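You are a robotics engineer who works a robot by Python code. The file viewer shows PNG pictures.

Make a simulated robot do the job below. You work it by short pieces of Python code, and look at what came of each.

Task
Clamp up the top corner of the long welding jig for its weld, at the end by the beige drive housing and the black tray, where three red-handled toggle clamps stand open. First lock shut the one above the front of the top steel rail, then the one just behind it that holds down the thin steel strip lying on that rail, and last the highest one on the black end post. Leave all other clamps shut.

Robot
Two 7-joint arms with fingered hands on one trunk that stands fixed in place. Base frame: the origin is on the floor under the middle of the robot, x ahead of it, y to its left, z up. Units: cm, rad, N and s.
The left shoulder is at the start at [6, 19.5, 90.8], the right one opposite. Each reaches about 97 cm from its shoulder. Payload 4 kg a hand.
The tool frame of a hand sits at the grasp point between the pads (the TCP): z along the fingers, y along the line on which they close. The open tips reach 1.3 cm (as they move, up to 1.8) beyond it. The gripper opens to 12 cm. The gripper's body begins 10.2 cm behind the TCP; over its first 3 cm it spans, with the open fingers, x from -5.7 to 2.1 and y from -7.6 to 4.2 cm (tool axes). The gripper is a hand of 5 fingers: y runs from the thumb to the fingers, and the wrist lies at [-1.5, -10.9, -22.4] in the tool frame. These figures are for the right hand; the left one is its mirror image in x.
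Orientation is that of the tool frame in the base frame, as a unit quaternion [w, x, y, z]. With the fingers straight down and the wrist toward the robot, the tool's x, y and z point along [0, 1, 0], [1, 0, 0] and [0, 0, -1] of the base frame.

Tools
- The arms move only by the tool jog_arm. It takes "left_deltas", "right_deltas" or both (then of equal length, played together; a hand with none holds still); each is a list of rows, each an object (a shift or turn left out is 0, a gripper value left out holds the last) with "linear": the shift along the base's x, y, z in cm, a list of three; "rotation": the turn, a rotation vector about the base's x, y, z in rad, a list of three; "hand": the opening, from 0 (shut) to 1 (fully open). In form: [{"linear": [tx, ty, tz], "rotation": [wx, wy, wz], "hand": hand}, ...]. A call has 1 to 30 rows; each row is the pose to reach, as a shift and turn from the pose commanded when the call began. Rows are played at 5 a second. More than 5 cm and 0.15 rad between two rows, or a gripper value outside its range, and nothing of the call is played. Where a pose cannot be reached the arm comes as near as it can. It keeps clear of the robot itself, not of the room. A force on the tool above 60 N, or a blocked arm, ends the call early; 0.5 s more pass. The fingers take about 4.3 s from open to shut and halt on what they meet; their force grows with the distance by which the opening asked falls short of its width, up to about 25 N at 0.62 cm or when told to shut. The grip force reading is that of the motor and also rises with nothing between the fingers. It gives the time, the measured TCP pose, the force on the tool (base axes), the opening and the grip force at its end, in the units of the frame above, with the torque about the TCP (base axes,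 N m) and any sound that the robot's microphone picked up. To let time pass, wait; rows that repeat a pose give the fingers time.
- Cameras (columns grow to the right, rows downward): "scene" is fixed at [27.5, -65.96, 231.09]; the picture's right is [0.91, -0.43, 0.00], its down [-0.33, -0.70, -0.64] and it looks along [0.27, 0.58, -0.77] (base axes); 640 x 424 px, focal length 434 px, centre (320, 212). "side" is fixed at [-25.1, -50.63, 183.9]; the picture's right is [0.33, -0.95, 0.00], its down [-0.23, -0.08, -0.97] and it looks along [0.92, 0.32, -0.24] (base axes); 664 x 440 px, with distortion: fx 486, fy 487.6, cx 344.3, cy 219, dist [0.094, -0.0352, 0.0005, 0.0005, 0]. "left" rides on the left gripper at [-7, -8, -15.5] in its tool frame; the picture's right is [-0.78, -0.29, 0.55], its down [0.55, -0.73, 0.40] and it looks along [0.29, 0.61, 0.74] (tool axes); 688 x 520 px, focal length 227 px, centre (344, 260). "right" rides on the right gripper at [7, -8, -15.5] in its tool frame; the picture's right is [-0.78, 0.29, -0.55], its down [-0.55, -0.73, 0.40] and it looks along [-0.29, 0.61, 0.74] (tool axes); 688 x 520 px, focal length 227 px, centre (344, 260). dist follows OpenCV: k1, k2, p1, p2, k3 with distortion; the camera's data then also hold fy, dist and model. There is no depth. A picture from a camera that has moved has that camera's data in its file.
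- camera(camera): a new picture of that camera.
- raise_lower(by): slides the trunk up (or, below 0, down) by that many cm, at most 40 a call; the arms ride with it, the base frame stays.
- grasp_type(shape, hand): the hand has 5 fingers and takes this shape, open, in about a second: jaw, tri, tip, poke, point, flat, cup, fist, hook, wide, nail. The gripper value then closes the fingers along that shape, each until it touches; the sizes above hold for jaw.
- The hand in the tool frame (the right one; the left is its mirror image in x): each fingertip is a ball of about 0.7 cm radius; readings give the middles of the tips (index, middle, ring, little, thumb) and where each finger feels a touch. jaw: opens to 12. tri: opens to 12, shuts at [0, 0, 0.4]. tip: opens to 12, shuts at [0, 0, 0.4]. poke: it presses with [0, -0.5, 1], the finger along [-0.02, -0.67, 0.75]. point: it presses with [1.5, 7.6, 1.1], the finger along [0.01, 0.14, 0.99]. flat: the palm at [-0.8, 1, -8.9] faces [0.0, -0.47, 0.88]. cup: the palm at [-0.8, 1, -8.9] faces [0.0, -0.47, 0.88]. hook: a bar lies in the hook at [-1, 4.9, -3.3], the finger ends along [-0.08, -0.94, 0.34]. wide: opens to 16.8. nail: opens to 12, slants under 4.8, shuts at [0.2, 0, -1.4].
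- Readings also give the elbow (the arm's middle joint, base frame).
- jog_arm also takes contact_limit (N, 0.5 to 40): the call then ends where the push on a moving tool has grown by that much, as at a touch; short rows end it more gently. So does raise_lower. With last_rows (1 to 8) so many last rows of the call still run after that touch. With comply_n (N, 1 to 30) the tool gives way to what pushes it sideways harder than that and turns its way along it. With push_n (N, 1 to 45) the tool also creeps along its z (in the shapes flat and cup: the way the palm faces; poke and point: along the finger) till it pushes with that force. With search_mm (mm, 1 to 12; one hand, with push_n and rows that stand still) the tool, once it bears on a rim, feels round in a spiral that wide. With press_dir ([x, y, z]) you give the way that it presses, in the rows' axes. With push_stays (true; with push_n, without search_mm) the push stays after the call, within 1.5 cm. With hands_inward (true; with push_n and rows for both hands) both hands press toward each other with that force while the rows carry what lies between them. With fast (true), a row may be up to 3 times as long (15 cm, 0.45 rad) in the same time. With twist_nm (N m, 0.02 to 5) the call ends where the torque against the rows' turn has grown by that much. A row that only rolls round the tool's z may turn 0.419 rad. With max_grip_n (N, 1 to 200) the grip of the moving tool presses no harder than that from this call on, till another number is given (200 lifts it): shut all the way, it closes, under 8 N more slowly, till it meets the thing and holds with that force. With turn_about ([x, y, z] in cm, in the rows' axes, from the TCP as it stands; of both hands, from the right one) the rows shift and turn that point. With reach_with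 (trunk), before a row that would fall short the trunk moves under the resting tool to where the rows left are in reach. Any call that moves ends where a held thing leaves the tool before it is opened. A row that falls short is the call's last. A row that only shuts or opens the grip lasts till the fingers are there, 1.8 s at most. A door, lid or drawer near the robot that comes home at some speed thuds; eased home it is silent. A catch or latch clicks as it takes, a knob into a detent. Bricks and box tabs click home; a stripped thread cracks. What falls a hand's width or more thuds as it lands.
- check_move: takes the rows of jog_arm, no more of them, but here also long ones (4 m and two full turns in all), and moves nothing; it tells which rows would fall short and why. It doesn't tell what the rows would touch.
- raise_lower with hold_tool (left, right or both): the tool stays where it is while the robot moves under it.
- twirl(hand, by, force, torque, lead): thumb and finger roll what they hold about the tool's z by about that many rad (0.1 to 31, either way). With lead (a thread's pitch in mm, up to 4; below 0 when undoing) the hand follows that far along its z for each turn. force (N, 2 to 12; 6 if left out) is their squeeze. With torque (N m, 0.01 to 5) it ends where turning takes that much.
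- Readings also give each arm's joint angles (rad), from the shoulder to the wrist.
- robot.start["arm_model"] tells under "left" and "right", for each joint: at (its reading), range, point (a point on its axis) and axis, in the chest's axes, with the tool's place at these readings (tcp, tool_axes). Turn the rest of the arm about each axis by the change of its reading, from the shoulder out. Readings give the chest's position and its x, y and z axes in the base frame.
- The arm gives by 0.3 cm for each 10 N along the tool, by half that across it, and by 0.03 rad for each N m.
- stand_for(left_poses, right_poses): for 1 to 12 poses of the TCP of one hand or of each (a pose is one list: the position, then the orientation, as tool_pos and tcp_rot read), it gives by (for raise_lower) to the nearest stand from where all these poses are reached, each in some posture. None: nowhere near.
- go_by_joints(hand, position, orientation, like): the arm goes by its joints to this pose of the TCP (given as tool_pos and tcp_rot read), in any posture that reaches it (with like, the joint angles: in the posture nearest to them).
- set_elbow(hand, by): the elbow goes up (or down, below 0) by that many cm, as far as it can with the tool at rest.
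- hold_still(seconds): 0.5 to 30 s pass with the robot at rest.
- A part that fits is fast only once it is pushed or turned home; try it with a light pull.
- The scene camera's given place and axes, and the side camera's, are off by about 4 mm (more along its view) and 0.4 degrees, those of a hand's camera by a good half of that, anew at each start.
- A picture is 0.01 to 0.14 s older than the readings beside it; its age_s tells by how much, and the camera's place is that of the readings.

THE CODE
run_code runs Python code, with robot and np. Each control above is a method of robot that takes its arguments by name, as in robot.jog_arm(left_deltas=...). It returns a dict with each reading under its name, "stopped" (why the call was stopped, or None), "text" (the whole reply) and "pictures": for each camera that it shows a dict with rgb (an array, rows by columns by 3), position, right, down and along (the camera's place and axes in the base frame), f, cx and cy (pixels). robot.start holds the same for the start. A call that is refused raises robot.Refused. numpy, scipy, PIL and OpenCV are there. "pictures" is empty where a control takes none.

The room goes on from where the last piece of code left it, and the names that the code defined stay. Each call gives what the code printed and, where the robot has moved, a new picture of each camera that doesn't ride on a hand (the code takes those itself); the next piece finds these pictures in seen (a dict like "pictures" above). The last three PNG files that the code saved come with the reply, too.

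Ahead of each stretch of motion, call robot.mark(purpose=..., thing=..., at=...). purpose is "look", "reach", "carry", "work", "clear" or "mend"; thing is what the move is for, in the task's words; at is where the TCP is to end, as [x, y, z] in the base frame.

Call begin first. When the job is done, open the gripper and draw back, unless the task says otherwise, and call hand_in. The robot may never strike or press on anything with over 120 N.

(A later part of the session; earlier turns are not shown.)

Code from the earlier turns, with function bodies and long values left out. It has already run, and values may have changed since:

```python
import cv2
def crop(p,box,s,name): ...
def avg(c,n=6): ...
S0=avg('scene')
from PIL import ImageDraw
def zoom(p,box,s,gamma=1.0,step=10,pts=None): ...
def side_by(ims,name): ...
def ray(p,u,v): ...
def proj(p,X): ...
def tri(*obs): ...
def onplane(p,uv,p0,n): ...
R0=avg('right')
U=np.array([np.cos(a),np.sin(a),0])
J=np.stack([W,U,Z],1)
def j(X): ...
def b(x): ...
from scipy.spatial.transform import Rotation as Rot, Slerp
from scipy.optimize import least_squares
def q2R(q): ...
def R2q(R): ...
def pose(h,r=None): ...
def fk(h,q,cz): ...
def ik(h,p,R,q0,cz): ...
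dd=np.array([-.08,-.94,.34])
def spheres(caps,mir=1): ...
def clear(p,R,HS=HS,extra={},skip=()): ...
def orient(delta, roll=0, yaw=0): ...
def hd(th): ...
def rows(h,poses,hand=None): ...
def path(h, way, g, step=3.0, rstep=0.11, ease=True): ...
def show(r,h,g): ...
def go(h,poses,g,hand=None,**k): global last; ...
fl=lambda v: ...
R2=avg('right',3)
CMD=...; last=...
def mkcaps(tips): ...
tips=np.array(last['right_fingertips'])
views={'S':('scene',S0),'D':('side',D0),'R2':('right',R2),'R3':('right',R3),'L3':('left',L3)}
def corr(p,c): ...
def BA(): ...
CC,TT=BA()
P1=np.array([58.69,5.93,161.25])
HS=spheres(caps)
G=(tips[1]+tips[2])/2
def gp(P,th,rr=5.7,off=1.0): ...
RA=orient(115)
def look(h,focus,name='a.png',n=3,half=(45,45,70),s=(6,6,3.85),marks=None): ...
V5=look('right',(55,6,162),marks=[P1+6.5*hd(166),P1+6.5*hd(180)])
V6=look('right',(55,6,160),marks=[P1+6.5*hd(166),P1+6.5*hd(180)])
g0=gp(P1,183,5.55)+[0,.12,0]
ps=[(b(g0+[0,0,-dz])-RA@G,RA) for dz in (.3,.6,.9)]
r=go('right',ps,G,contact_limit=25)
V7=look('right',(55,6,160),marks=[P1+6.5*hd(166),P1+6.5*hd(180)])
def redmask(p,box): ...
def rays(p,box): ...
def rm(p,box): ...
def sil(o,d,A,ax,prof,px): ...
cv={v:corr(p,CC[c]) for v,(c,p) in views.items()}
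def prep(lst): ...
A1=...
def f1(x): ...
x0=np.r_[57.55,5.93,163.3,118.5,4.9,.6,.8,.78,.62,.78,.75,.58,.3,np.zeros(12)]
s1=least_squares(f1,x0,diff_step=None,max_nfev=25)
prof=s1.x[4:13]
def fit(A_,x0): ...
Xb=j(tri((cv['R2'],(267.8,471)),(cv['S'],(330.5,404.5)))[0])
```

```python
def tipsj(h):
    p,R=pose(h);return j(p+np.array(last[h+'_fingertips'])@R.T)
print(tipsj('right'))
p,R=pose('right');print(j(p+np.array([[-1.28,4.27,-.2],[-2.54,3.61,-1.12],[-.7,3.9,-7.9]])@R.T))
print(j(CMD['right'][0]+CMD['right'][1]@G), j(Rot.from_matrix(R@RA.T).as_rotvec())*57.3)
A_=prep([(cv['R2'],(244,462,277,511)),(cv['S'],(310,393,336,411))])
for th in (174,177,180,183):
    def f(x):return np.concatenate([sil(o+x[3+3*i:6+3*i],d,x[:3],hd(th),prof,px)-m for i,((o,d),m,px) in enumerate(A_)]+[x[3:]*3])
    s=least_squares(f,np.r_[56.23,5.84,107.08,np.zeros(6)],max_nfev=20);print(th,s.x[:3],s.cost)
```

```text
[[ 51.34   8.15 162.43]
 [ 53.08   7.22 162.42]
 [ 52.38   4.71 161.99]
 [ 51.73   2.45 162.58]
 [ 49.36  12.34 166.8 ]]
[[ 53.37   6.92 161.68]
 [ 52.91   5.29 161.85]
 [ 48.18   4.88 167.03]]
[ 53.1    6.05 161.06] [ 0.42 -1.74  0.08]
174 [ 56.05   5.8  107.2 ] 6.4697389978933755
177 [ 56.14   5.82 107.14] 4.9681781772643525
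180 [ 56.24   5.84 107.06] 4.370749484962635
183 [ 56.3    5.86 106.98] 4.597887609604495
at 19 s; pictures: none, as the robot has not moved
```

```python
def orient2(phi,roll=0,yaw=0):
    # tool z phi below +w, tool x along u; then roll about w (thumb side up), yaw about z
    f=np.radians(phi);M=np.stack([[0,1,0],[np.sin(f),0,np.cos(f)],[np.cos(f),0,-np.sin(f)]],1)
    return J@Rot.from_rotvec([0,0,np.radians(yaw)]).as_matrix()@Rot.from_rotvec([np.radians(roll),0,0]).as_matrix()@M
RB=orient2(63,8)
print(j((tips-G)@RB.T))
gB=np.array([52.95,5.97,162.9])
mid=Slerp([0,1],Rot.from_matrix([RA,RB]))(.6).as_matrix()
ps=path('right',[((53.05,6.0,163.3),RA),((53,5.97,163.7),mid),(gB,RB)],G,step=1,rstep=.11)
print(len(ps),robot.check_move(right_deltas=rows('right',ps))['text'])
cl=[clear(*p,HS=HS,extra={'h':(P1,P1+6.5*hd(177),.8)},skip=('middle3','ring3'))[0] for p in ps];print(cl)
r=go('right',ps,G);print(tipsj('right'))
V8=look('right',(55,6,161),marks=[P1+6.5*hd(166),P1+6.5*hd(180)])
```

```text
[[-0.18  2.52  0.68]
 [ 0.43  0.97 -0.02]
 [-0.43 -0.97  0.02]
 [-2.11 -2.85  0.84]
 [ 1.04  6.7   5.34]]
9 every row is in reach
right fingertips at the last pose, as now bent (base frame): [[43.2, -31.3, 163.7], [43.0, -33.2, 163.2], [40.4, -33.3, 163.1], [38.1, -33.7, 163.9], [47.1, -29.1, 168.4]]
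[(0.44, 'h', 'ring2'), (1.19, 'h', 'index3'), (1.56, 'h', 'index3'), (1.8, 'h', 'index3'), (2.01, 'h', 'index3'), (2.15, 'h', 'index3'), (2.13, 'h', 'ring2'), (1.76, 'h', 'ring2'), (1.44, 'h', 'ring2')]
stopped None | g [ 52.86   5.89 163.14] F [0.14 0.71 0.9 ] T [-0.02, 0.01, 0.06] elbow [ 24.15 -21.26 149.77] chest [0.11, -0.01, 116.78]
   clock: 22.3
   right_opening: 4.01
   right_finger_force: 0.0
   right_fingertips: [[0.73, 3.8, -1.6], [-1.01, 4.2, -0.89], [-2.82, 3.52, -1.57], [-4.57, 2.49, -3.28], [5.51, 6.72, -4.64]]
   right_touch: [-, [-1.37, 3.85, -0.17], -, -, -]
   right_joint angles: [-0.463, -0.213, 0.332, 1.508, -1.318, 1.658, 1.203]
   right joints allow a turn about the tool's z of: [0.524, -1.92]
   trunk travel left (down, up): [-59.0, 0.0]
[[ 52.68   8.41 163.82]
 [ 53.36   6.75 163.14]
 [ 52.45   4.92 163.18]
 [ 50.75   3.04 163.97]
 [ 53.86  12.6  168.47]]
at 22 s; pictures: scene, side, a.png
```

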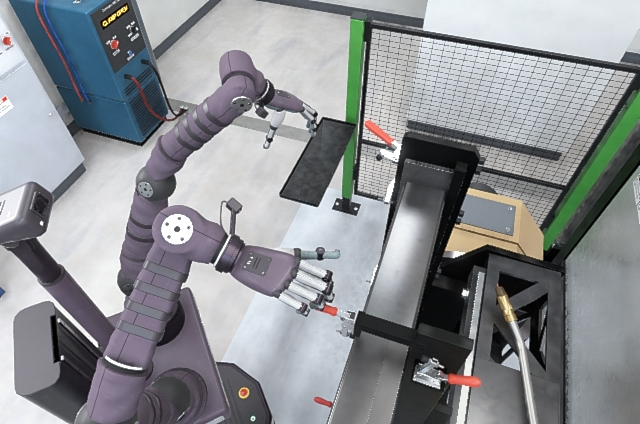

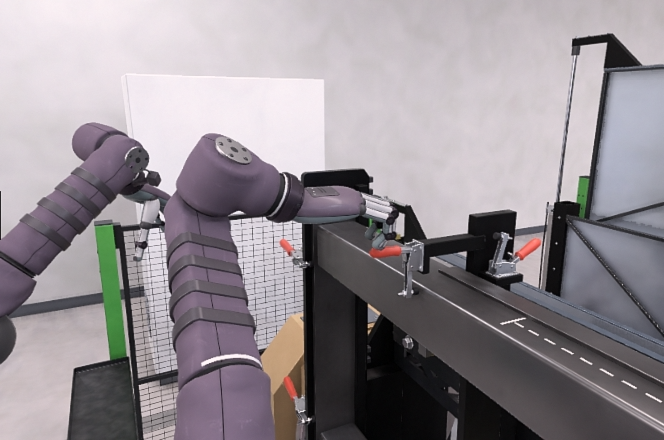

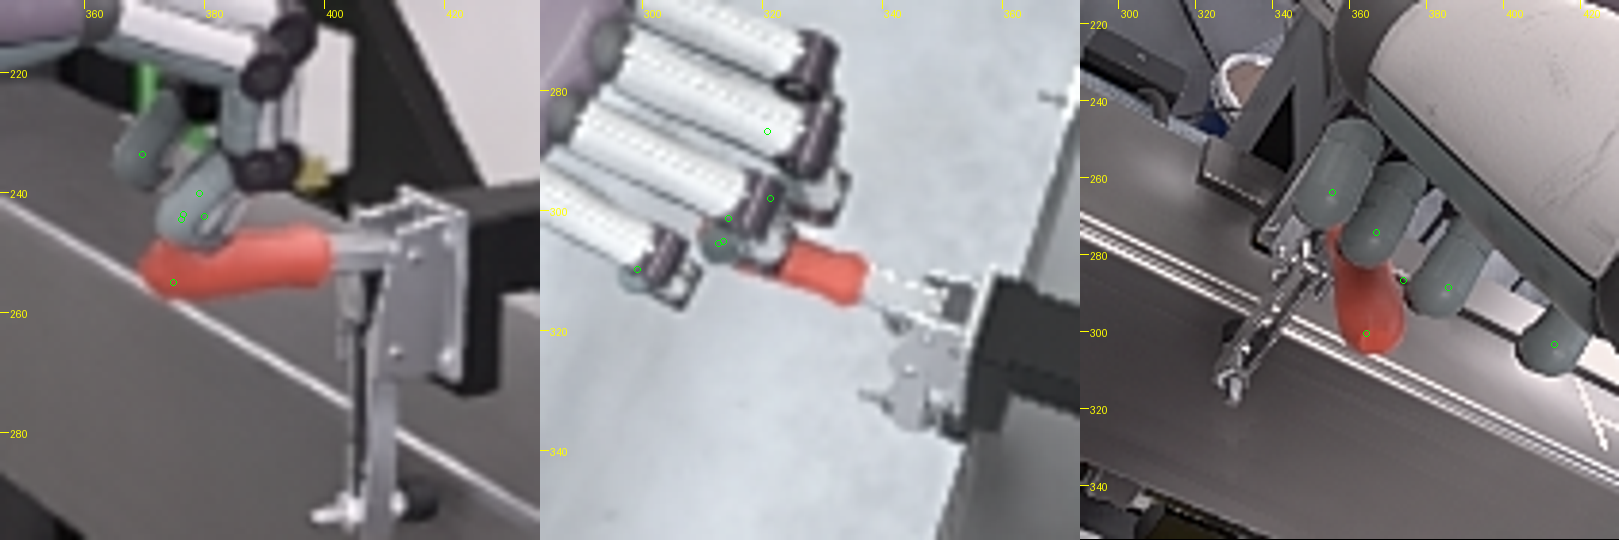

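```python
ps=[(b(gB+[.12*dz,.25,-dz])-RB@G,RB) for dz in (.2,.6,1.0,1.4,1.8)]
r=go('right',ps,G,contact_limit=35);print(tipsj('right'))
V9=look('right',(55,6,161),marks=[P1+6.5*hd(166),P1+6.5*hd(180)])
def c1ang(V):
    m=redmask(V[0],(365,235,405,265))
    for x in (371,372,374,376,385,393,396,398):
        y=(m[:,x]*(np.arange(440)+.5)).sum()/max(m[:,x].sum(),1e-6);print(x,round(y,2),round(m[:,x].sum(),1),j(onplane(V[0],(x+.5,y),b(P1),U))[[0,2]],end=' | ')
    print()
c1ang(V8);c1ang(V9)
```

```text
stopped None | g [ 52.58   6.11 162.57] F [ 1.34  1.63 28.6 ] T [-1.09, 0.01, 0.14] elbow [ 23.67 -22.42 149.33] chest [0.09, -0.04, 116.81]
   clock: 24.0
   right_opening: 4.01
   right_finger_force: 0.1
   right_fingertips: [[0.73, 3.8, -1.6], [-0.96, 4.2, -0.82], [-2.8, 3.97, -1.84], [-4.57, 2.49, -3.28], [5.51, 6.72, -4.64]]
   right_touch: [-, [-1.25, 3.77, -0.18], [-2.38, 3.63, -1.11], -, -]
   right_joint angles: [-0.457, -0.243, 0.326, 1.576, -1.333, 1.623, 1.225]
   right joints allow a turn about the tool's z of: [0.524, -2.094]
   trunk travel left (down, up): [-59.0, 0.0]
[[ 52.36   8.64 163.2 ]
 [ 53.11   7.03 162.51]
 [ 52.43   5.1  163.05]
 [ 50.45   3.26 163.35]
 [ 53.36  12.89 167.84]]
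371 252.7 7.9 [ 51.61 161.7 ] | 372 252.79 9.1 [ 51.77 161.66] | 374 253.2 9.6 [ 52.11 161.55] | 376 253.64 8.9 [ 52.45 161.43] | 385 251.94 10.6 [ 53.99 161.48] | 393 250.86 10.3 [ 55.38 161.45] | 396 250.54 11.0 [ 55.91 161.42] | 398 250.31 10.6 [ 56.26 161.41] | 
371 254.3 5.9 [ 51.61 161.45] | 372 254.92 5.8 [ 51.78 161.33] | 374 255.71 5.4 [ 52.12 161.16] | 376 255.55 5.8 [ 52.46 161.14] | 385 252.33 10.5 [ 53.99 161.42] | 393 251.02 10.1 [ 55.38 161.42] | 396 250.67 11.0 [ 55.91 161.4 ] | 398 250.4 10.6 [ 56.26 161.4 ] |
at 24 s; pictures: scene, side, a.png
```

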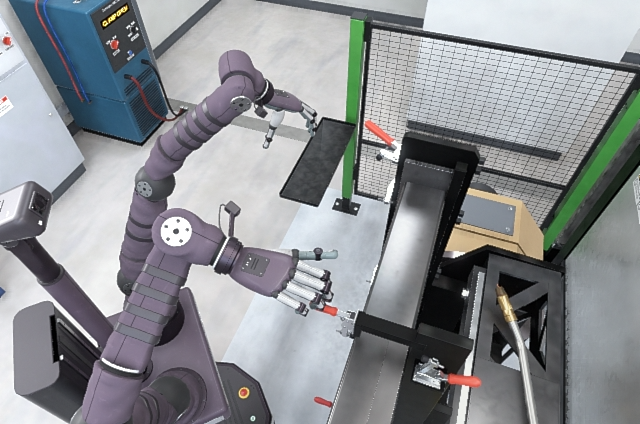

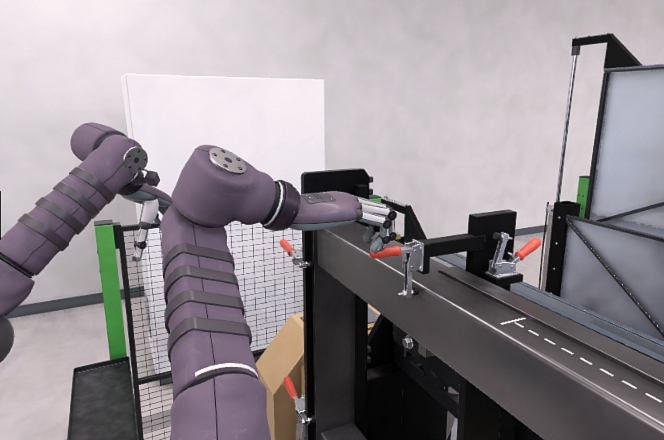

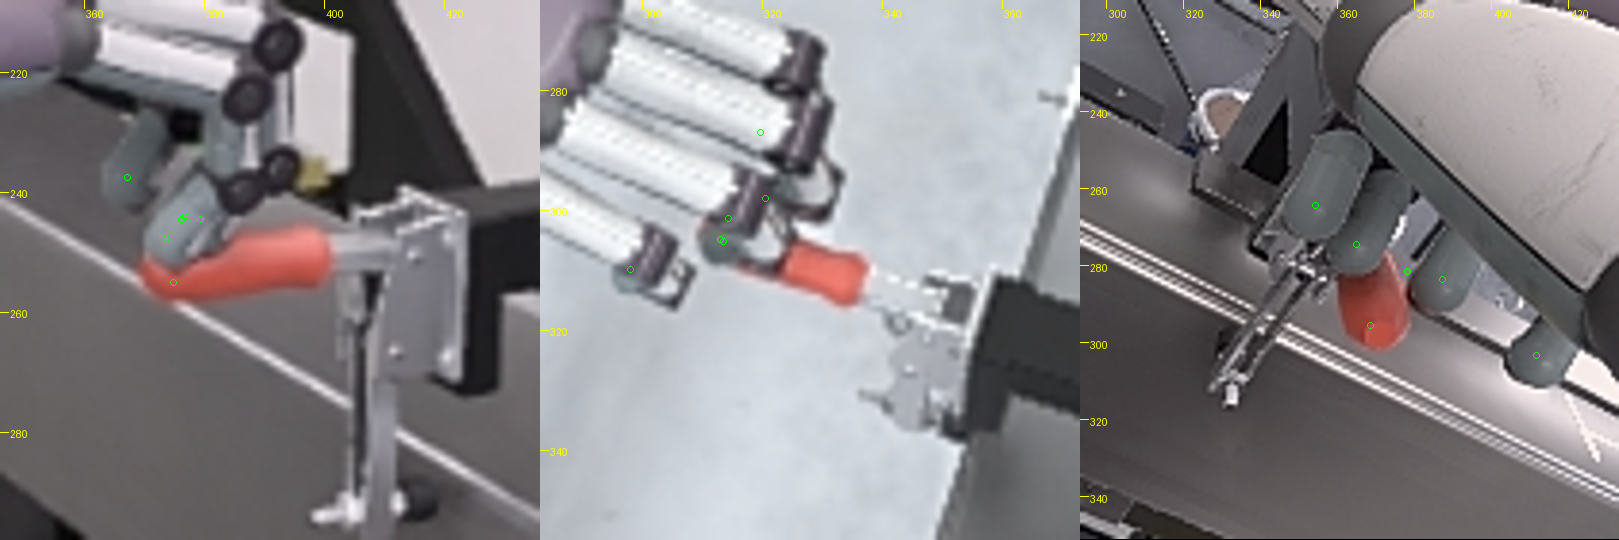

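```python
ps=[(b(gB+[.12*dz,.25,-dz])-RB@G,RB) for dz in (2.1,2.4,2.65)]
r=go('right',ps,G,contact_limit=17);print(tipsj('right'))
V10=look('right',(55,6,161),marks=[P1+6.5*hd(166),P1+6.5*hd(180)])
c1ang(V10)
def lowedge(V):
    m=redmask(V[0],(365,235,405,265));return [round(254+m[254:,x].sum(),2) for x in (372,374,376,378,380)]
for V in (V6,V7,V8,V9,V10):print(lowedge(V))
```

```text
stopped None | g [ 52.44   6.15 162.5 ] F [ 2.62  3.46 40.2 ] T [-1.48, 0.07, 0.26] elbow [ 23.62 -22.67 149.36] chest [0.08, -0.0, 116.81]
   clock: 25.2
   right_opening: 4.01
   right_finger_force: 0.0
   right_fingertips: [[0.73, 3.8, -1.6], [-0.96, 4.2, -0.82], [-2.97, 3.91, -1.57], [-4.57, 2.49, -3.28], [5.51, 6.72, -4.64]]
   right_touch: [-, [-1.3, 3.78, -0.06], [-2.4, 3.51, -1.01], -, -]
   right_joint angles: [-0.456, -0.253, 0.323, 1.602, -1.34, 1.607, 1.227]
   right joints allow a turn about the tool's z of: [0.524, -2.094]
   trunk travel left (down, up): [-59.0, 0.0]
   heard: click
[[ 52.19   8.69 163.11]
 [ 52.96   7.08 162.45]
 [ 52.37   5.01 162.71]
 [ 50.31   3.3  163.28]
 [ 53.1   12.97 167.74]]
371 256.22 6.1 [ 51.61 161.16] | 372 256.65 6.4 [ 51.78 161.07] | 374 257.26 6.5 [ 52.12 160.92] | 376 257.04 6.6 [ 52.46 160.91] | 385 253.55 10.7 [ 54.   161.23] | 393 251.99 10.3 [ 55.39 161.27] | 396 251.56 11.1 [ 55.91 161.26] | 398 251.34 10.7 [ 56.27 161.25] | 
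[np.float64(257.23), np.float64(257.87), np.float64(258.05), np.float64(258.1), np.float64(257.95)]
[np.float64(256.85), np.float64(257.55), np.float64(256.18), np.float64(254.0), np.float64(254.0)]
[np.float64(257.35), np.float64(258.02), np.float64(258.08), np.float64(258.1), np.float64(258.0)]
[np.float64(257.82), np.float64(258.42), np.float64(258.43), np.float64(258.38), np.float64(258.27)]
[np.float64(259.87), np.float64(260.48), np.float64(260.32), np.float64(260.0), np.float64(259.88)]
at 25 s; pictures: scene, side, a.png
```

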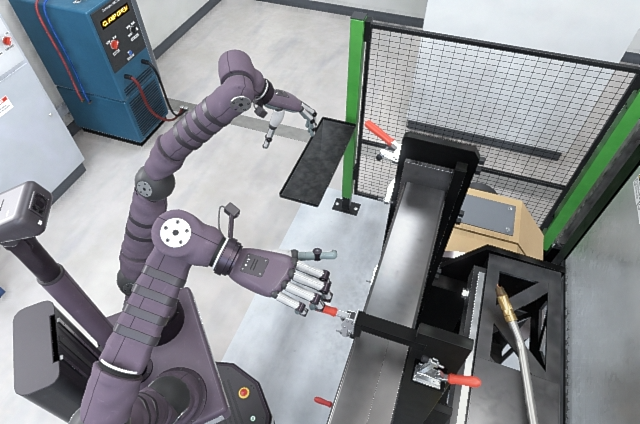

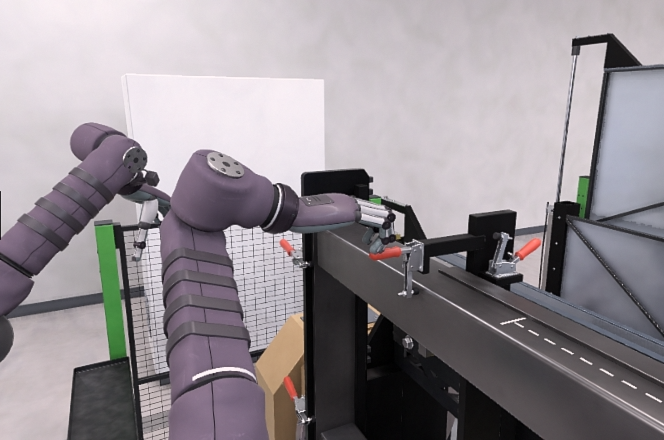

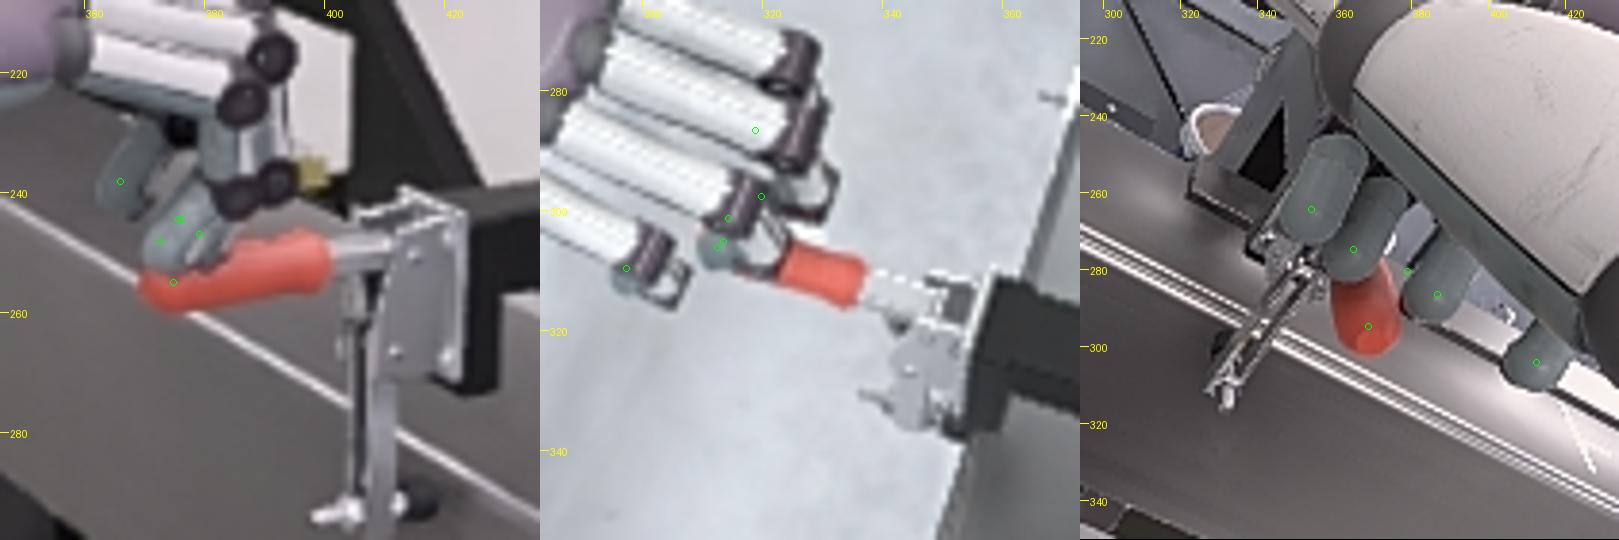

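```python
robot.mark(purpose="clear",thing="toggle clamp above the front of the top steel rail",at=fl(b([54,4.5,168])-RB@G))
ps=path('right',[((53,6.1,164),RB),((54,4.5,168),RB)],G,step=2)
r=go('right',ps,G);print(tipsj('right'))
V11=look('right',(55,6,161),marks=[P1+6.5*hd(180)]);c1ang(V11)
pose11=pose('right')
def overlay(q,p,R,box,s,HS):
    im=zoom(q,box,s,gamma=.8,step=20);d=ImageDraw.Draw(im);N,C,Rr=HS;X=p+C@R.T;uv=proj(q,X)
    for i in range(len(N)):
        if i and i<len(N)-1 and N[i-1]==N[i]==N[i+1] and np.linalg.norm(C[i+1]-C[i-1])<2:continue
        rad=Rr[i]*q['f']/((X[i]-q['position'])@q['along'])*s;x,y=(uv[i]-box[:2])*s;d.ellipse([x-rad,y-rad,x+rad,y+rad],outline='lime')
    return im
overlay(V11[0],*pose11,(170,80,440,250),5.5,HS).save('b.png');overlay(V11[1],*pose11,(140,170,390,330),6,HS).save('c.png')
```

```text
stopped None | g [ 53.88   4.34 168.08] F [0.21 0.35 0.1 ] T [0.05, -0.03, 0.0] elbow [ 25.13 -17.65 150.62] chest [0.21, -0.04, 116.81]
   clock: 27.1
   right_opening: 3.99
   right_finger_force: 0.0
   right_fingertips: [[0.73, 3.8, -1.6], [-0.95, 4.08, -0.9], [-2.72, 3.43, -1.59], [-4.57, 2.49, -3.28], [5.51, 6.72, -4.64]]
   right_joint angles: [-0.456, -0.106, 0.379, 1.229, -1.377, 1.73, 1.035]
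   right joints allow a turn about the tool's z of: [0.349, -1.571]
   trunk travel left (down, up): [-59.0, 0.0]
[[ 53.7    6.87 168.75]
 [ 54.27   5.27 168.04]
 [ 53.38   3.47 168.11]
 [ 51.77   1.49 168.93]
 [ 54.9   11.06 173.39]]
371 254.93 9.0 [ 51.61 161.36] | 372 254.93 10.1 [ 51.78 161.33] | 374 254.77 11.4 [ 52.12 161.31] | 376 254.57 11.6 [ 52.45 161.29] | 385 253.31 11.4 [ 53.99 161.26] | 393 251.98 10.6 [ 55.39 161.27] | 396 251.61 11.2 [ 55.91 161.26] | 398 251.74 10.5 [ 56.27 161.19] |
at 27 s; pictures: scene, side, a.png, b.png, c.png
```

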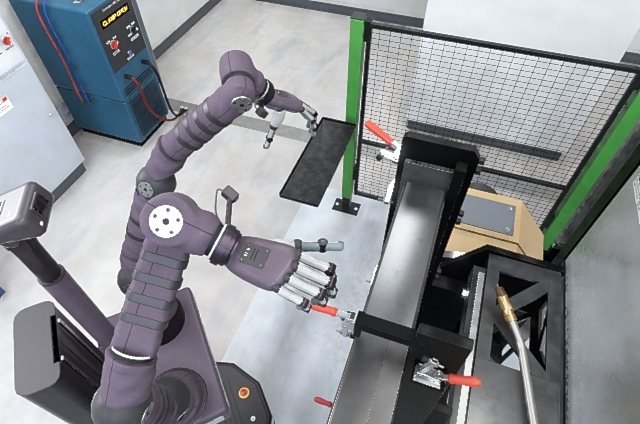

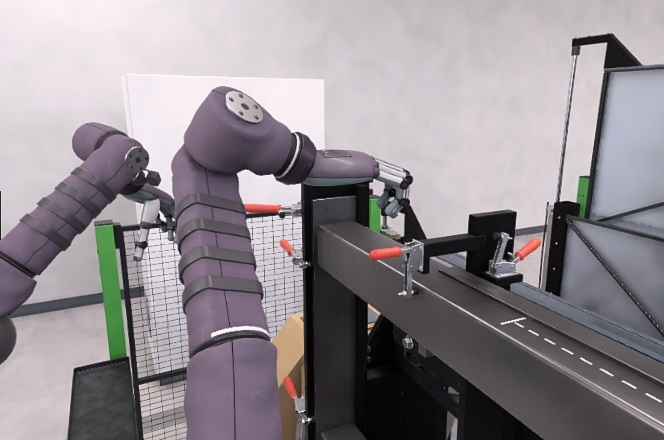

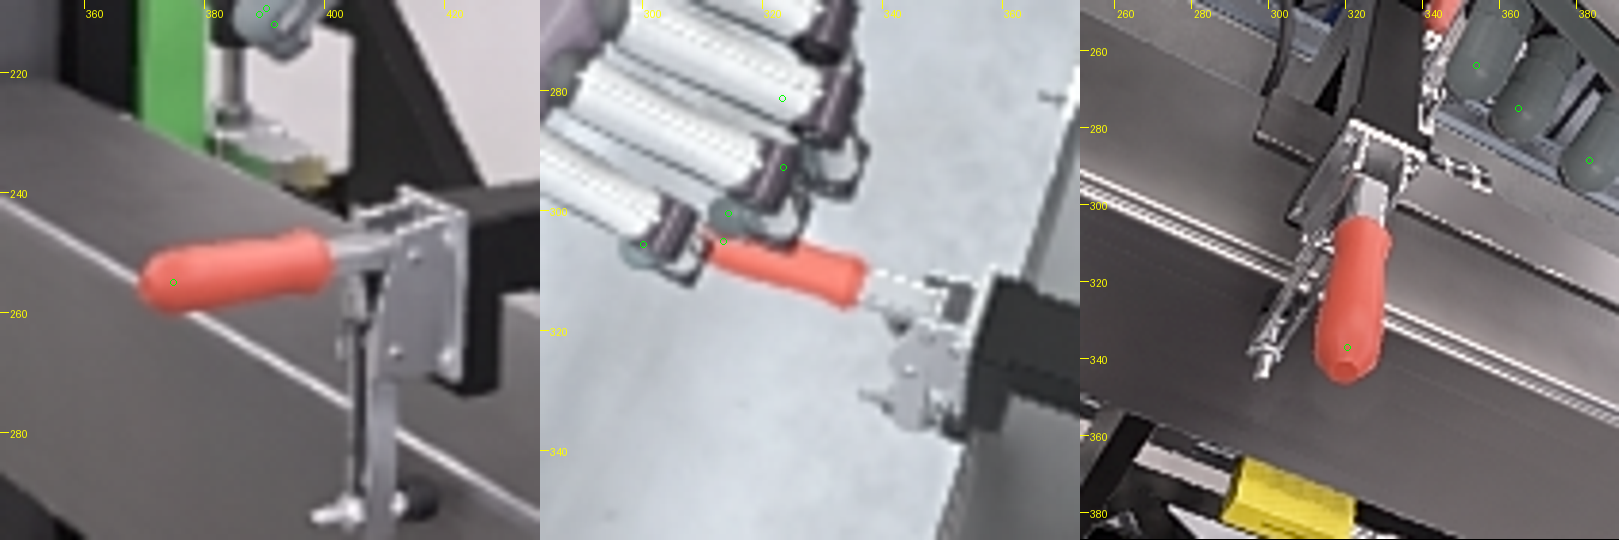

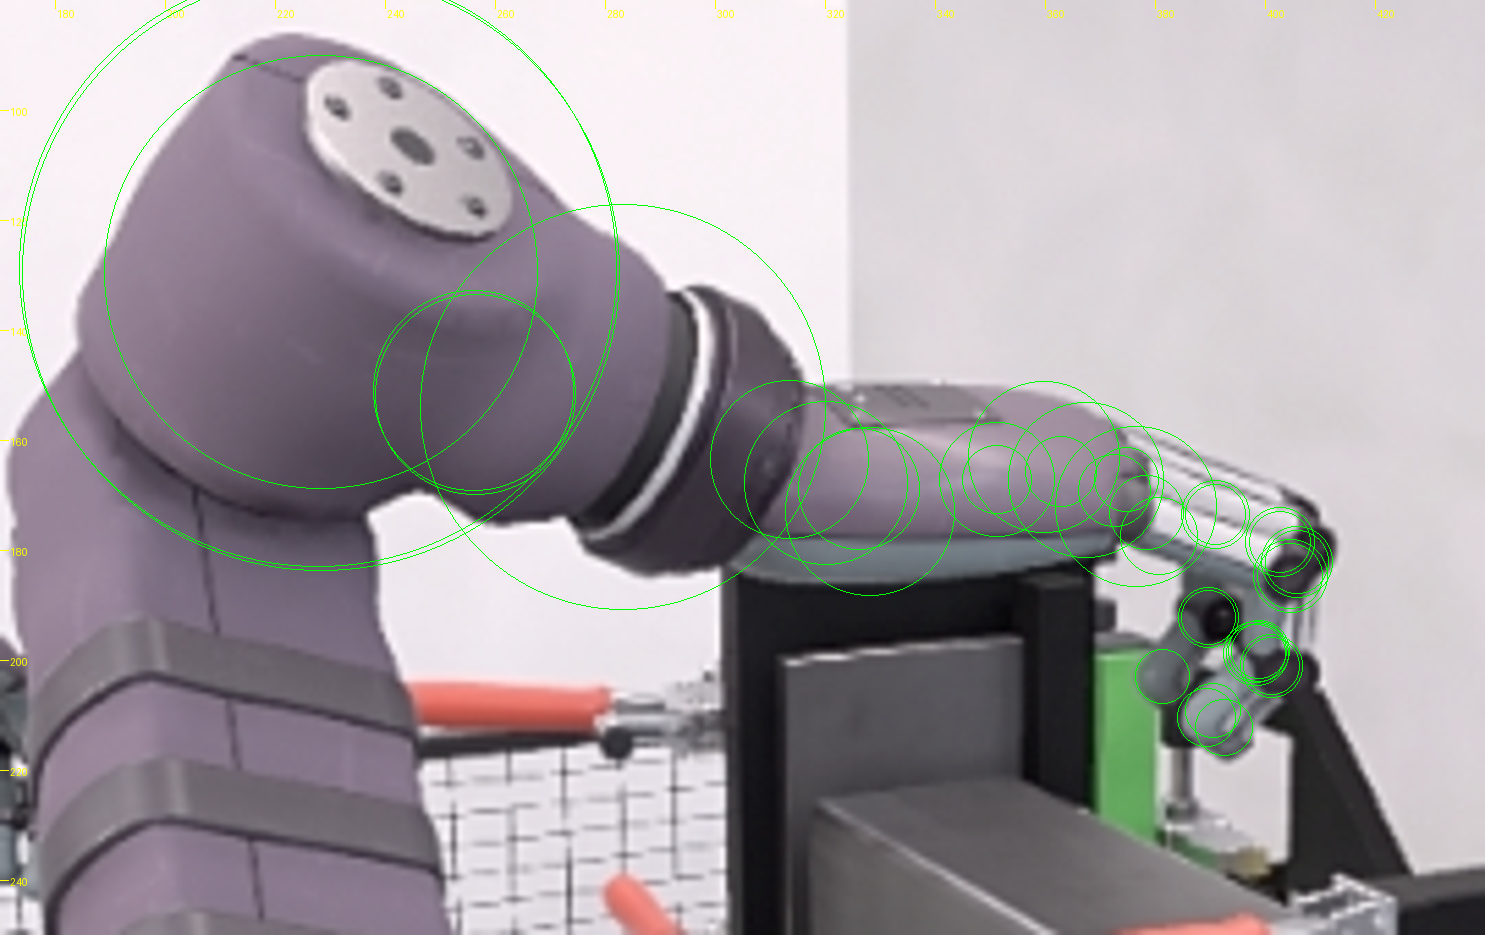

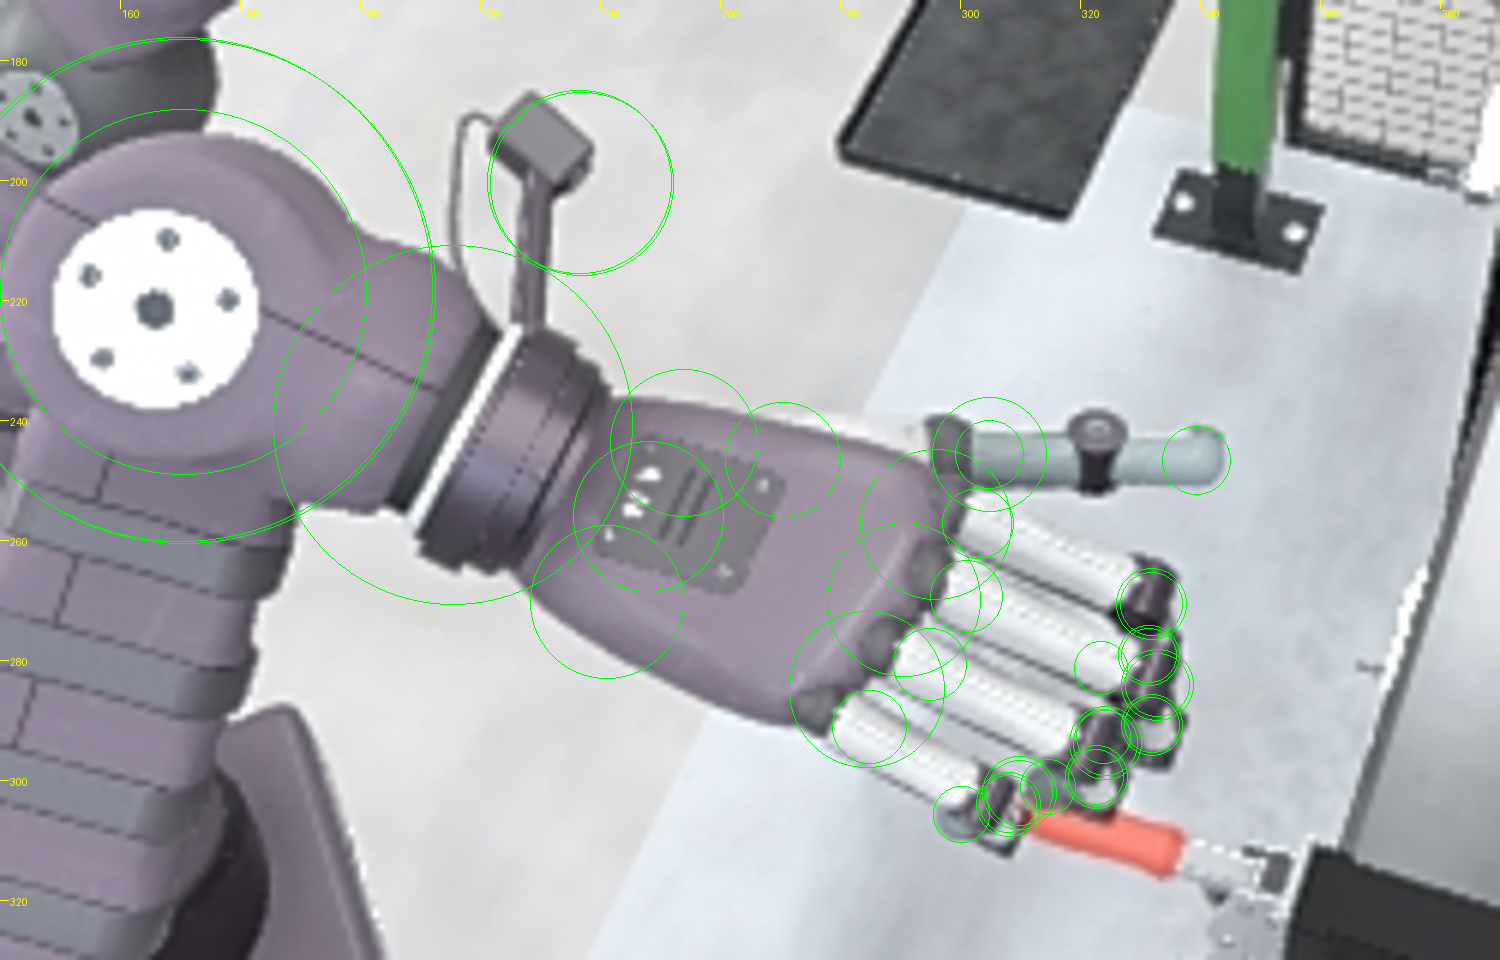

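```python
tips=np.array([[0.73,3.8,-1.6],[-0.95,4.14,-0.88],[-2.78,3.49,-1.57],[-4.57,2.49,-3.28],[5.51,6.72,-4.64]])
def mkcaps(tips):
    caps=[]
    for i,(n,mcp,pip) in enumerate([('index',(1.2,2.8,-9.1),(1.15,7.0,-4.8)),('middle',(-.7,3.2,-8.9),(-.8,7.6,-4.2)),('ring',(-2.7,2.9,-9),(-2.7,7.0,-4.6)),('little',(-4.7,2,-9.5),(-4.7,5.6,-5.7))]):
        dip=tips[i]-2.1*dd
        caps+=[(n+'3',tips[i],dip,.8),(n+'2',dip,pip,.8),(n+'1',pip,mcp,.9)]
    for x0_,x1 in ((0,.3),(-1.5,-1.5),(-3,-3.7)):caps.append(('palm',(x0_,-3,-12.3),(x1,1.7,-9.7),1.95))
    caps+=[('thumb1',(1.2,-2,-10.5),(3,1.2,-8.4),1.5),('thumb2',(3.5,2.2,-7.9),tips[4],.9),('wrist',(-1.5,-10.9,-22.4),(-1.5,-6,-15.9),3.8),('w6',(-1.5,-10.9,-22.4),(-1.5,-10.9,-22.5),5.6),('cam',(7.2,-8.6,-16.2),(7.2,-8.6,-16.3),1.9),('stalk',(1,-6.5,-16),(7,-8.5,-16.2),.8)]
    return caps
HS=spheres(mkcaps(tips))
P2=np.array([74.8,2.45,157.47]);A2=np.array([72.3,2.45,157.95])
def ex2(th):
    aa=np.interp(th,[27.4,45,60,78,90],[72,120,152,175,180]);e=A2+4.7*hd(aa)
    return {'h':(P2,P2+6.5*hd(th),.8),'arm':(A2,e,.6),'spn':(e+1.6*hd(aa+90),e-1.8*hd(aa+90),.6),'c1h':(P1,P1+6.5*hd(180),.85)}
names=['index3','middle3','ring3']
def seat(R,i,th,rr=5.8,D=1.62):
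    # jig position of midpoint of tips i,i+1 with the handle seated in their groove; contact angles off the push direction
    v=j(R@(tips[i]-tips[i+1]));n=hd(th+90);a2=np.array([v[1],v@n]);L=np.linalg.norm(a2);t=a2/L;m=np.array([-t[1],t[0]])
    c=m*np.sqrt(D*D-L*L/4)
    ang=[np.degrees(np.arctan2(*(c-s*a2/2))) for s in (1,-1)]
    return P2+(rr-max(0,abs(v@hd(th))/2-.5))*hd(th)-c[0]*np.array([0,1,0])-c[1]*n,ang
SH=j([6,-19.5,116.8]);res=[]
for i in (0,1):
  g=(tips[i]+tips[i+1])/2
  for phi in range(35,81,5):
    for roll in range(-10,61,10):
      for yaw in range(-30,41,10):
        R=orient2(phi,roll,yaw);row=[]
        for th in (27.4,50,90):
            X,ang=seat(R,i,th);p=b(X)-R@g
            c=clear(p,R,HS=HS,extra=ex2(th),skip=names)[0]
            reach=np.linalg.norm(j(p+R@[-1.5,-10.9,-22.4])-SH);row.append((c,np.round(ang),round(reach,1)))
        f=R.T@b([-1,0,0]);lev=abs((g[1]-3)*f[2]-(g[2]+9)*f[1])
        res.append((i,phi,roll,yaw,round(lev,1),row))
for k,lim in ((0,0),(2,12)):
    ok=[x for x in res if x[5][k][1][0]<-lim and x[5][k][1][1]>lim and x[5][k][2]<70.3]
    ok.sort(key=lambda x:-x[5][k][0][0]+(0.1*x[4] if k else 0));print('stage',k)
    for x in ok[:14]:print(x[:4],float(x[4]),[(c,a.tolist(),float(re)) for c,a,re in x[5]])
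```

```text
stage 0
(1, 80, 50, 0) 7.5 [((0.5, 'h', 'ring2'), [-51.0, 12.0], 70.0), ((0.6, 'block', 'index3'), [-33.0, 27.0], 70.9), ((0.89, 'block', 'index3'), [-8.0, 59.0], 70.8)]
(1, 80, 40, -20) 6.6 [((0.49, 'h', 'middle2'), [-28.0, 23.0], 70.2), ((1.17, 'block', 'index3'), [-7.0, 48.0], 71.3), ((0.92, 'block', 'index3'), [7.0, 80.0], 71.3)]
(1, 80, 50, -10) 7.1 [((0.45, 'h', 'middle2'), [-45.0, 11.0], 68.6), ((0.89, 'block', 'index3'), [-22.0, 32.0], 69.6), ((1.1, 'block', 'index3'), [2.0, 69.0], 69.5)]
(1, 75, 40, -10) 6.9 [((0.42, 'h', 'middle2'), [-36.0, 22.0], 68.9), ((0.77, 'block', 'index3'), [-18.0, 41.0], 70.0), ((0.7, 'block', 'index3'), [-1.0, 71.0], 70.0)]
(1, 75, 50, 10) 7.6 [((0.42, 'h', 'ring2'), [-57.0, 11.0], 69.9), ((0.33, 'block', 'index3'), [-42.0, 22.0], 70.8), ((0.75, 'block', 'index3'), [-15.0, 50.0], 70.6)]
(1, 75, 40, 0) 7.3 [((0.4, 'h', 'ring2'), [-44.0, 22.0], 69.8), ((0.44, 'block', 'index3'), [-29.0, 36.0], 70.8), ((0.5, 'block', 'index3'), [-11.0, 61.0], 70.7)]
(1, 75, 50, 0) 7.3 [((0.4, 'h', 'ring2'), [-52.0, 10.0], 68.2), ((0.57, 'block', 'index3'), [-32.0, 26.0], 69.1), ((0.93, 'block', 'index3'), [-5.0, 60.0], 69.0)]
(1, 70, 50, 20) 7.5 [((0.34, 'h', 'ring2'), [-63.0, 9.0], 70.0), ((0.13, 'block', 'index3'), [-50.0, 17.0], 70.9), ((0.66, 'block', 'index3'), [-23.0, 42.0], 70.5)]
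(1, 80, 50, -20) 6.5 [((0.34, 'h', 'middle2'), [-39.0, 8.0], 67.7), ((1.1, 'h', 'index2'), [-10.0, 37.0], 68.8), ((1.33, 'block', 'index3'), [12.0, 79.0], 68.8)]
(1, 70, 50, 10) 7.4 [((0.32, 'h', 'ring2'), [-58.0, 9.0], 68.0), ((0.3, 'block', 'index3'), [-41.0, 21.0], 68.8), ((0.8, 'block', 'index3'), [-13.0, 52.0], 68.7)]
(1, 75, 50, -10) 6.8 [((0.31, 'h', 'middle2'), [-46.0, 8.0], 67.0), ((0.86, 'block', 'index3'), [-21.0, 31.0], 68.0), ((1.14, 'block', 'index3'), [5.0, 70.0], 68.0)]
(1, 80, 40, -30) 5.8 [((0.31, 'block', 'thumb1'), [-18.0, 23.0], 70.2), ((1.23, 'h', 'index2'), [7.0, 56.0], 71.4), ((1.19, 'block', 'index3'), [17.0, 90.0], 71.3)]
(1, 70, 40, 0) 7.0 [((0.3, 'h', 'ring2'), [-44.0, 20.0], 67.9), ((0.4, 'block', 'index3'), [-28.0, 35.0], 68.9), ((0.53, 'block', 'index3'), [-9.0, 62.0], 68.8)]
(1, 70, 50, 0) 7.0 [((0.3, 'h', 'ring2'), [-52.0, 8.0], 66.4), ((0.53, 'block', 'index3'), [-31.0, 25.0], 67.3), ((0.97, 'block', 'index3'), [-3.0, 62.0], 67.3)]
stage 2
(0, 80, 40, -30) 5.7 [((-0.32, 'h', 'index2'), [-86.0, -23.0], 69.5), ((0.05, 'h', 'index2'), [-71.0, -20.0], 70.3), ((1.27, 'block', 'index3'), [-16.0, 20.0], 70.1)]
(0, 75, 40, -30) 5.3 [((-0.73, 'block', 'thumb1'), [-85.0, -21.0], 68.3), ((-0.04, 'h', 'index2'), [-70.0, -18.0], 69.1), ((1.19, 'block', 'index3'), [-18.0, 19.0], 68.9)]
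(0, 70, 30, -30) 5.1 [((-1.26, 'block', 'thumb1'), [-73.0, -9.0], 69.4), ((0.14, 'h', 'index2'), [-59.0, -3.0], 70.3), ((1.16, 'block', 'index3'), [-19.0, 28.0], 70.0)]
(0, 55, 30, -30) 3.7 [((-2.24, 'bar', 'wrist'), [-69.0, -3.0], 65.7), ((-1.49, 'block', 'palm'), [-57.0, 3.0], 66.6), ((1.01, 'block', 'index3'), [-25.0, 27.0], 66.3)]
(0, 65, 30, -30) 4.7 [((-1.95, 'block', 'palm'), [-72.0, -7.0], 68.1), ((-0.2, 'block', 'palm'), [-58.0, -1.0], 69.0), ((1.1, 'block', 'index3'), [-22.0, 28.0], 68.7)]
(0, 70, 40, -30) 4.9 [((-1.5, 'block', 'thumb1'), [-84.0, -19.0], 67.2), ((-0.13, 'h', 'index2'), [-69.0, -15.0], 68.0), ((1.12, 'block', 'index3'), [-21.0, 18.0], 67.8)]
(0, 60, 30, -30) 4.2 [((-1.95, 'block', 'palm'), [-70.0, -5.0], 66.9), ((-0.86, 'block', 'palm'), [-58.0, 1.0], 67.8), ((1.05, 'block', 'index3'), [-23.0, 27.0], 67.5)]
(1, 35, 60, 40) 6.7 [((-1.38, 'rail', 'w6'), [-83.0, -14.0], 60.5), ((0.19, 'block', 'index3'), [-65.0, -9.0], 61.0), ((1.3, 'block', 'index3'), [-13.0, 32.0], 60.5)]
(0, 65, 40, -30) 4.4 [((-1.68, 'spn', 'palm'), [-82.0, -17.0], 66.2), ((-0.43, 'block', 'palm'), [-68.0, -13.0], 67.0), ((1.06, 'block', 'index3'), [-23.0, 18.0], 66.7)]
(0, 55, 20, -30) 4.1 [((-1.95, 'block', 'palm'), [-59.0, 7.0], 67.0), ((-1.72, 'block', 'palm'), [-49.0, 13.0], 67.9), ((1.01, 'block', 'index3'), [-25.0, 34.0], 67.7)]
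(0, 60, 40, -30) 3.9 [((-2.13, 'spn', 'palm'), [-80.0, -15.0], 65.2), ((-1.18, 'block', 'palm'), [-67.0, -11.0], 66.1), ((0.99, 'h', 'index2'), [-25.0, 18.0], 65.7)]
(0, 60, 20, -30) 4.6 [((-1.95, 'block', 'palm'), [-61.0, 5.0], 68.4), ((-0.95, 'block', 'palm'), [-49.0, 12.0], 69.3), ((1.05, 'block', 'index3'), [-24.0, 34.0], 69.1)]
(1, 40, 60, 40) 7.0 [((-0.28, 'rail', 'w6'), [-82.0, -12.0], 62.3), ((0.23, 'block', 'index3'), [-64.0, -7.0], 62.8), ((1.24, 'block', 'index3'), [-16.0, 31.0], 62.4)]
(0, 55, 10, -30) 4.6 [((-1.95, 'block', 'palm'), [-50.0, 17.0], 68.2), ((-1.34, 'block', 'palm'), [-42.0, 23.0], 69.1), ((0.99, 'block', 'thumb1'), [-26.0, 39.0], 68.9)]
at 27 s; pictures: none, as the robot has not moved
```

```python
fing=[f+k for f in ('index','middle','ring') for k in '23']
g=(tips[0]+tips[1])/2;res=[]
for phi in range(50,91,5):
    for roll in range(-10,61,10):
      for yaw in range(-40,41,10):
        R=orient2(phi,roll,yaw);row=[]
        for th in (27.4,50,90):
            X,ang=seat(R,0,th,rr=6.0);p=b(X)-R@g
            if ang[1]<5: # index tip alone, centred
                p=b(P2+6*hd(th)-1.62*hd(th+90)+[0,.15,0])-R@tips[0]
            ex=ex2(th);hh=ex.pop('h');c=clear(p,R,HS=HS,extra=ex)[0]
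            ch=[x for x in clear(p,R,HS=HS,extra={'h':hh},skip=['index3','middle3']) if x[1]=='h'][0]
            reach=np.linalg.norm(j(p+R@[-1.5,-10.9,-22.4])-SH);row.append((c,np.round(ang).tolist(),round(float(reach),1),ch[0],ch[2]))
        f=R.T@b([-1,0,0]);lev=abs((g[1]-3)*f[2]-(g[2]+9)*f[1])
        res.append((phi,roll,yaw,round(float(lev),1),row))
ok=[x for x in res if x[4][0][2]<70.3 and x[4][0][1][1]>-15];ok.sort(key=lambda x:-x[4][0][0][0])
for x in ok[:16]:print(x[:4],x[4][:2])
print()
ok=[x for x in res if x[4][2][2]<69.5 and x[4][2][1][1]>10 and x[4][2][1][0]<-10];ok.sort(key=lambda x:x[3])
for x in ok[:24]:print(x[:4],x[4][2])
```

```text
(75, 30, -10, 6.9) [((0.66, 'spn', 'thumb1'), [-82.0, -14.0], 69.3, 0.48, 'index2'), ((1.36, 'block', 'thumb2'), [-73.0, -12.0], 70.5, 1.02, 'index2')]
(70, 20, 10, 7.1) [((0.2, 'block', 'thumb2'), [-81.0, -12.0], 70.0, 0.38, 'index2'), ((0.43, 'block', 'thumb2'), [-81.0, -12.0], 71.2, 0.96, 'index2')]
(75, 30, -20, 6.3) [((0.16, 'spn', 'thumb1'), [-78.0, -12.0], 69.2, 0.44, 'index2'), ((1.1, 'block', 'thumb1'), [-66.0, -8.0], 70.4, 0.95, 'index2')]
(70, 20, 0, 7.0) [((0.03, 'block', 'thumb2'), [-77.0, -7.0], 69.2, 0.35, 'index2'), ((0.5, 'block', 'thumb2'), [-73.0, -6.0], 70.4, 0.94, 'index2')]
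(65, 20, 10, 6.8) [((-0.02, 'block', 'thumb2'), [-81.0, -11.0], 67.8, 0.24, 'index2'), ((0.32, 'block', 'thumb2'), [-81.0, -11.0], 69.0, 0.85, 'index2')]
(70, 30, -10, 6.5) [((-0.17, 'spn', 'thumb1'), [-81.0, -12.0], 67.5, 0.36, 'index2'), ((1.14, 'block', 'thumb2'), [-73.0, -10.0], 68.7, 0.91, 'index2')]
(70, 20, -10, 6.6) [((-0.24, 'block', 'thumb2'), [-72.0, -3.0], 69.1, 0.32, 'index2'), ((0.51, 'block', 'thumb2'), [-66.0, -0.0], 70.3, 0.89, 'index2')]
(60, 20, 10, 6.4) [((-0.38, 'arm', 'thumb1'), [-80.0, -11.0], 65.7, 0.1, 'index2'), ((0.17, 'block', 'thumb2'), [-81.0, -11.0], 66.9, 0.72, 'index2')]
(70, 30, -20, 5.9) [((-0.38, 'spn', 'thumb1'), [-77.0, -10.0], 67.6, 0.31, 'index2'), ((0.61, 'block', 'thumb1'), [-66.0, -6.0], 68.8, 0.83, 'index2')]
(65, 20, 0, 6.6) [((-0.41, 'spn', 'thumb1'), [-76.0, -6.0], 67.2, 0.21, 'index2'), ((0.31, 'block', 'thumb2'), [-73.0, -5.0], 68.4, 0.82, 'index2')]
(75, 30, -30, 5.5) [((-0.44, 'block', 'thumb1'), [-74.0, -11.0], 69.8, 0.39, 'index2'), ((0.65, 'block', 'thumb1'), [-59.0, -5.0], 71.0, 0.87, 'index2')]
(65, 10, 20, 6.5) [((-0.62, 'block', 'thumb2'), [-77.0, -11.0], 69.4, 0.23, 'index2'), ((-0.29, 'block', 'thumb2'), [-82.0, -12.0], 70.6, 0.82, 'index2')]
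(65, 10, 10, 6.6) [((-0.69, 'block', 'thumb2'), [-72.0, -4.0], 68.5, 0.22, 'index2'), ((-0.21, 'block', 'thumb2'), [-74.0, -4.0], 69.7, 0.82, 'index2')]
(65, 20, -10, 6.3) [((-0.7, 'spn', 'thumb1'), [-71.0, -2.0], 67.2, 0.18, 'index2'), ((0.06, 'block', 'thumb1'), [-66.0, 0.0], 68.4, 0.77, 'index2')]
(60, 30, 0, 6.2) [((-0.71, 'spn', 'thumb1'), [-84.0, -14.0], 64.1, 0.14, 'index2'), ((0.86, 'block', 'thumb2'), [-80.0, -13.0], 65.3, 0.73, 'index2')]
(65, 10, 0, 6.6) [((-0.88, 'block', 'thumb2'), [-67.0, 3.0], 68.1, 0.2, 'index2'), ((-0.14, 'block', 'thumb2'), [-67.0, 3.0], 69.3, 0.81, 'index2')]

(50, 50, -40, 1.3) ((-0.78, 'bar', 'palm'), [-21.0, 19.0], 65.3, -0.72, 'ring3')
(50, 40, -40, 1.7) ((0.15, 'bar', 'palm'), [-18.0, 30.0], 66.4, -0.25, 'ring3')
(55, 50, -40, 1.9) ((-0.16, 'bar', 'palm'), [-20.0, 17.0], 65.5, -0.71, 'ring3')
(50, 30, -40, 2.2) ((0.48, 'block', 'palm'), [-16.0, 38.0], 67.6, 0.12, 'ring3')
(55, 40, -40, 2.3) ((0.77, 'block', 'palm'), [-16.0, 29.0], 67.0, -0.22, 'ring3')
(60, 50, -40, 2.5) ((0.48, 'bar', 'palm'), [-19.0, 16.0], 65.7, -0.68, 'ring3')
(50, 20, -40, 2.8) ((0.66, 'block', 'palm'), [-17.0, 44.0], 68.7, 0.39, 'ring3')
(50, 40, -30, 2.8) ((-0.08, 'bar', 'wrist'), [-28.0, 20.0], 64.2, -0.25, 'ring3')
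(55, 30, -40, 2.8) ((1.01, 'block', 'palm'), [-15.0, 37.0], 68.5, 0.15, 'ring3')
(60, 40, -40, 2.8) ((1.28, 'block', 'index3'), [-15.0, 28.0], 67.6, -0.18, 'ring3')
(65, 50, -40, 3.0) ((1.2, 'block', 'index3'), [-18.0, 15.0], 66.1, -0.64, 'ring3')
(50, 30, -30, 3.2) ((0.71, 'bar', 'wrist'), [-26.0, 28.0], 65.3, 0.12, 'ring3')
(55, 40, -30, 3.3) ((0.98, 'block', 'index3'), [-26.0, 19.0], 65.0, -0.22, 'ring3')
(60, 30, -40, 3.3) ((1.32, 'block', 'index3'), [-13.0, 37.0], 69.4, 0.19, 'ring3')
(65, 40, -40, 3.4) ((1.33, 'block', 'index3'), [-13.0, 28.0], 68.3, -0.13, 'ring3')
(50, 20, -30, 3.6) ((0.72, 'block', 'thumb1'), [-27.0, 34.0], 66.4, 0.39, 'ring3')
(70, 50, -40, 3.6) ((1.24, 'block', 'index3'), [-16.0, 14.0], 66.6, -0.59, 'ring3')
(55, 30, -30, 3.7) ((1.01, 'block', 'index3'), [-25.0, 27.0], 66.4, 0.15, 'ring3')
(60, 40, -30, 3.9) ((1.02, 'block', 'index3'), [-25.0, 18.0], 65.9, -0.18, 'ring3')
(70, 40, -40, 3.9) ((1.39, 'block', 'index3'), [-11.0, 28.0], 69.1, -0.07, 'ring3')
(50, 30, -20, 4.0) ((0.74, 'block', 'index3'), [-36.0, 18.0], 63.6, 0.12, 'ring3')
(50, 10, -30, 4.1) ((0.62, 'block', 'thumb1'), [-27.0, 38.0], 67.4, 0.56, 'ring3')
(55, 20, -30, 4.1) ((1.01, 'block', 'index3'), [-25.0, 34.0], 67.8, 0.42, 'ring3')
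(75, 50, -40, 4.1) ((1.3, 'block', 'index3'), [-14.0, 14.0], 67.2, -0.52, 'ring3')
at 27 s; pictures: none, as the robot has not moved
```

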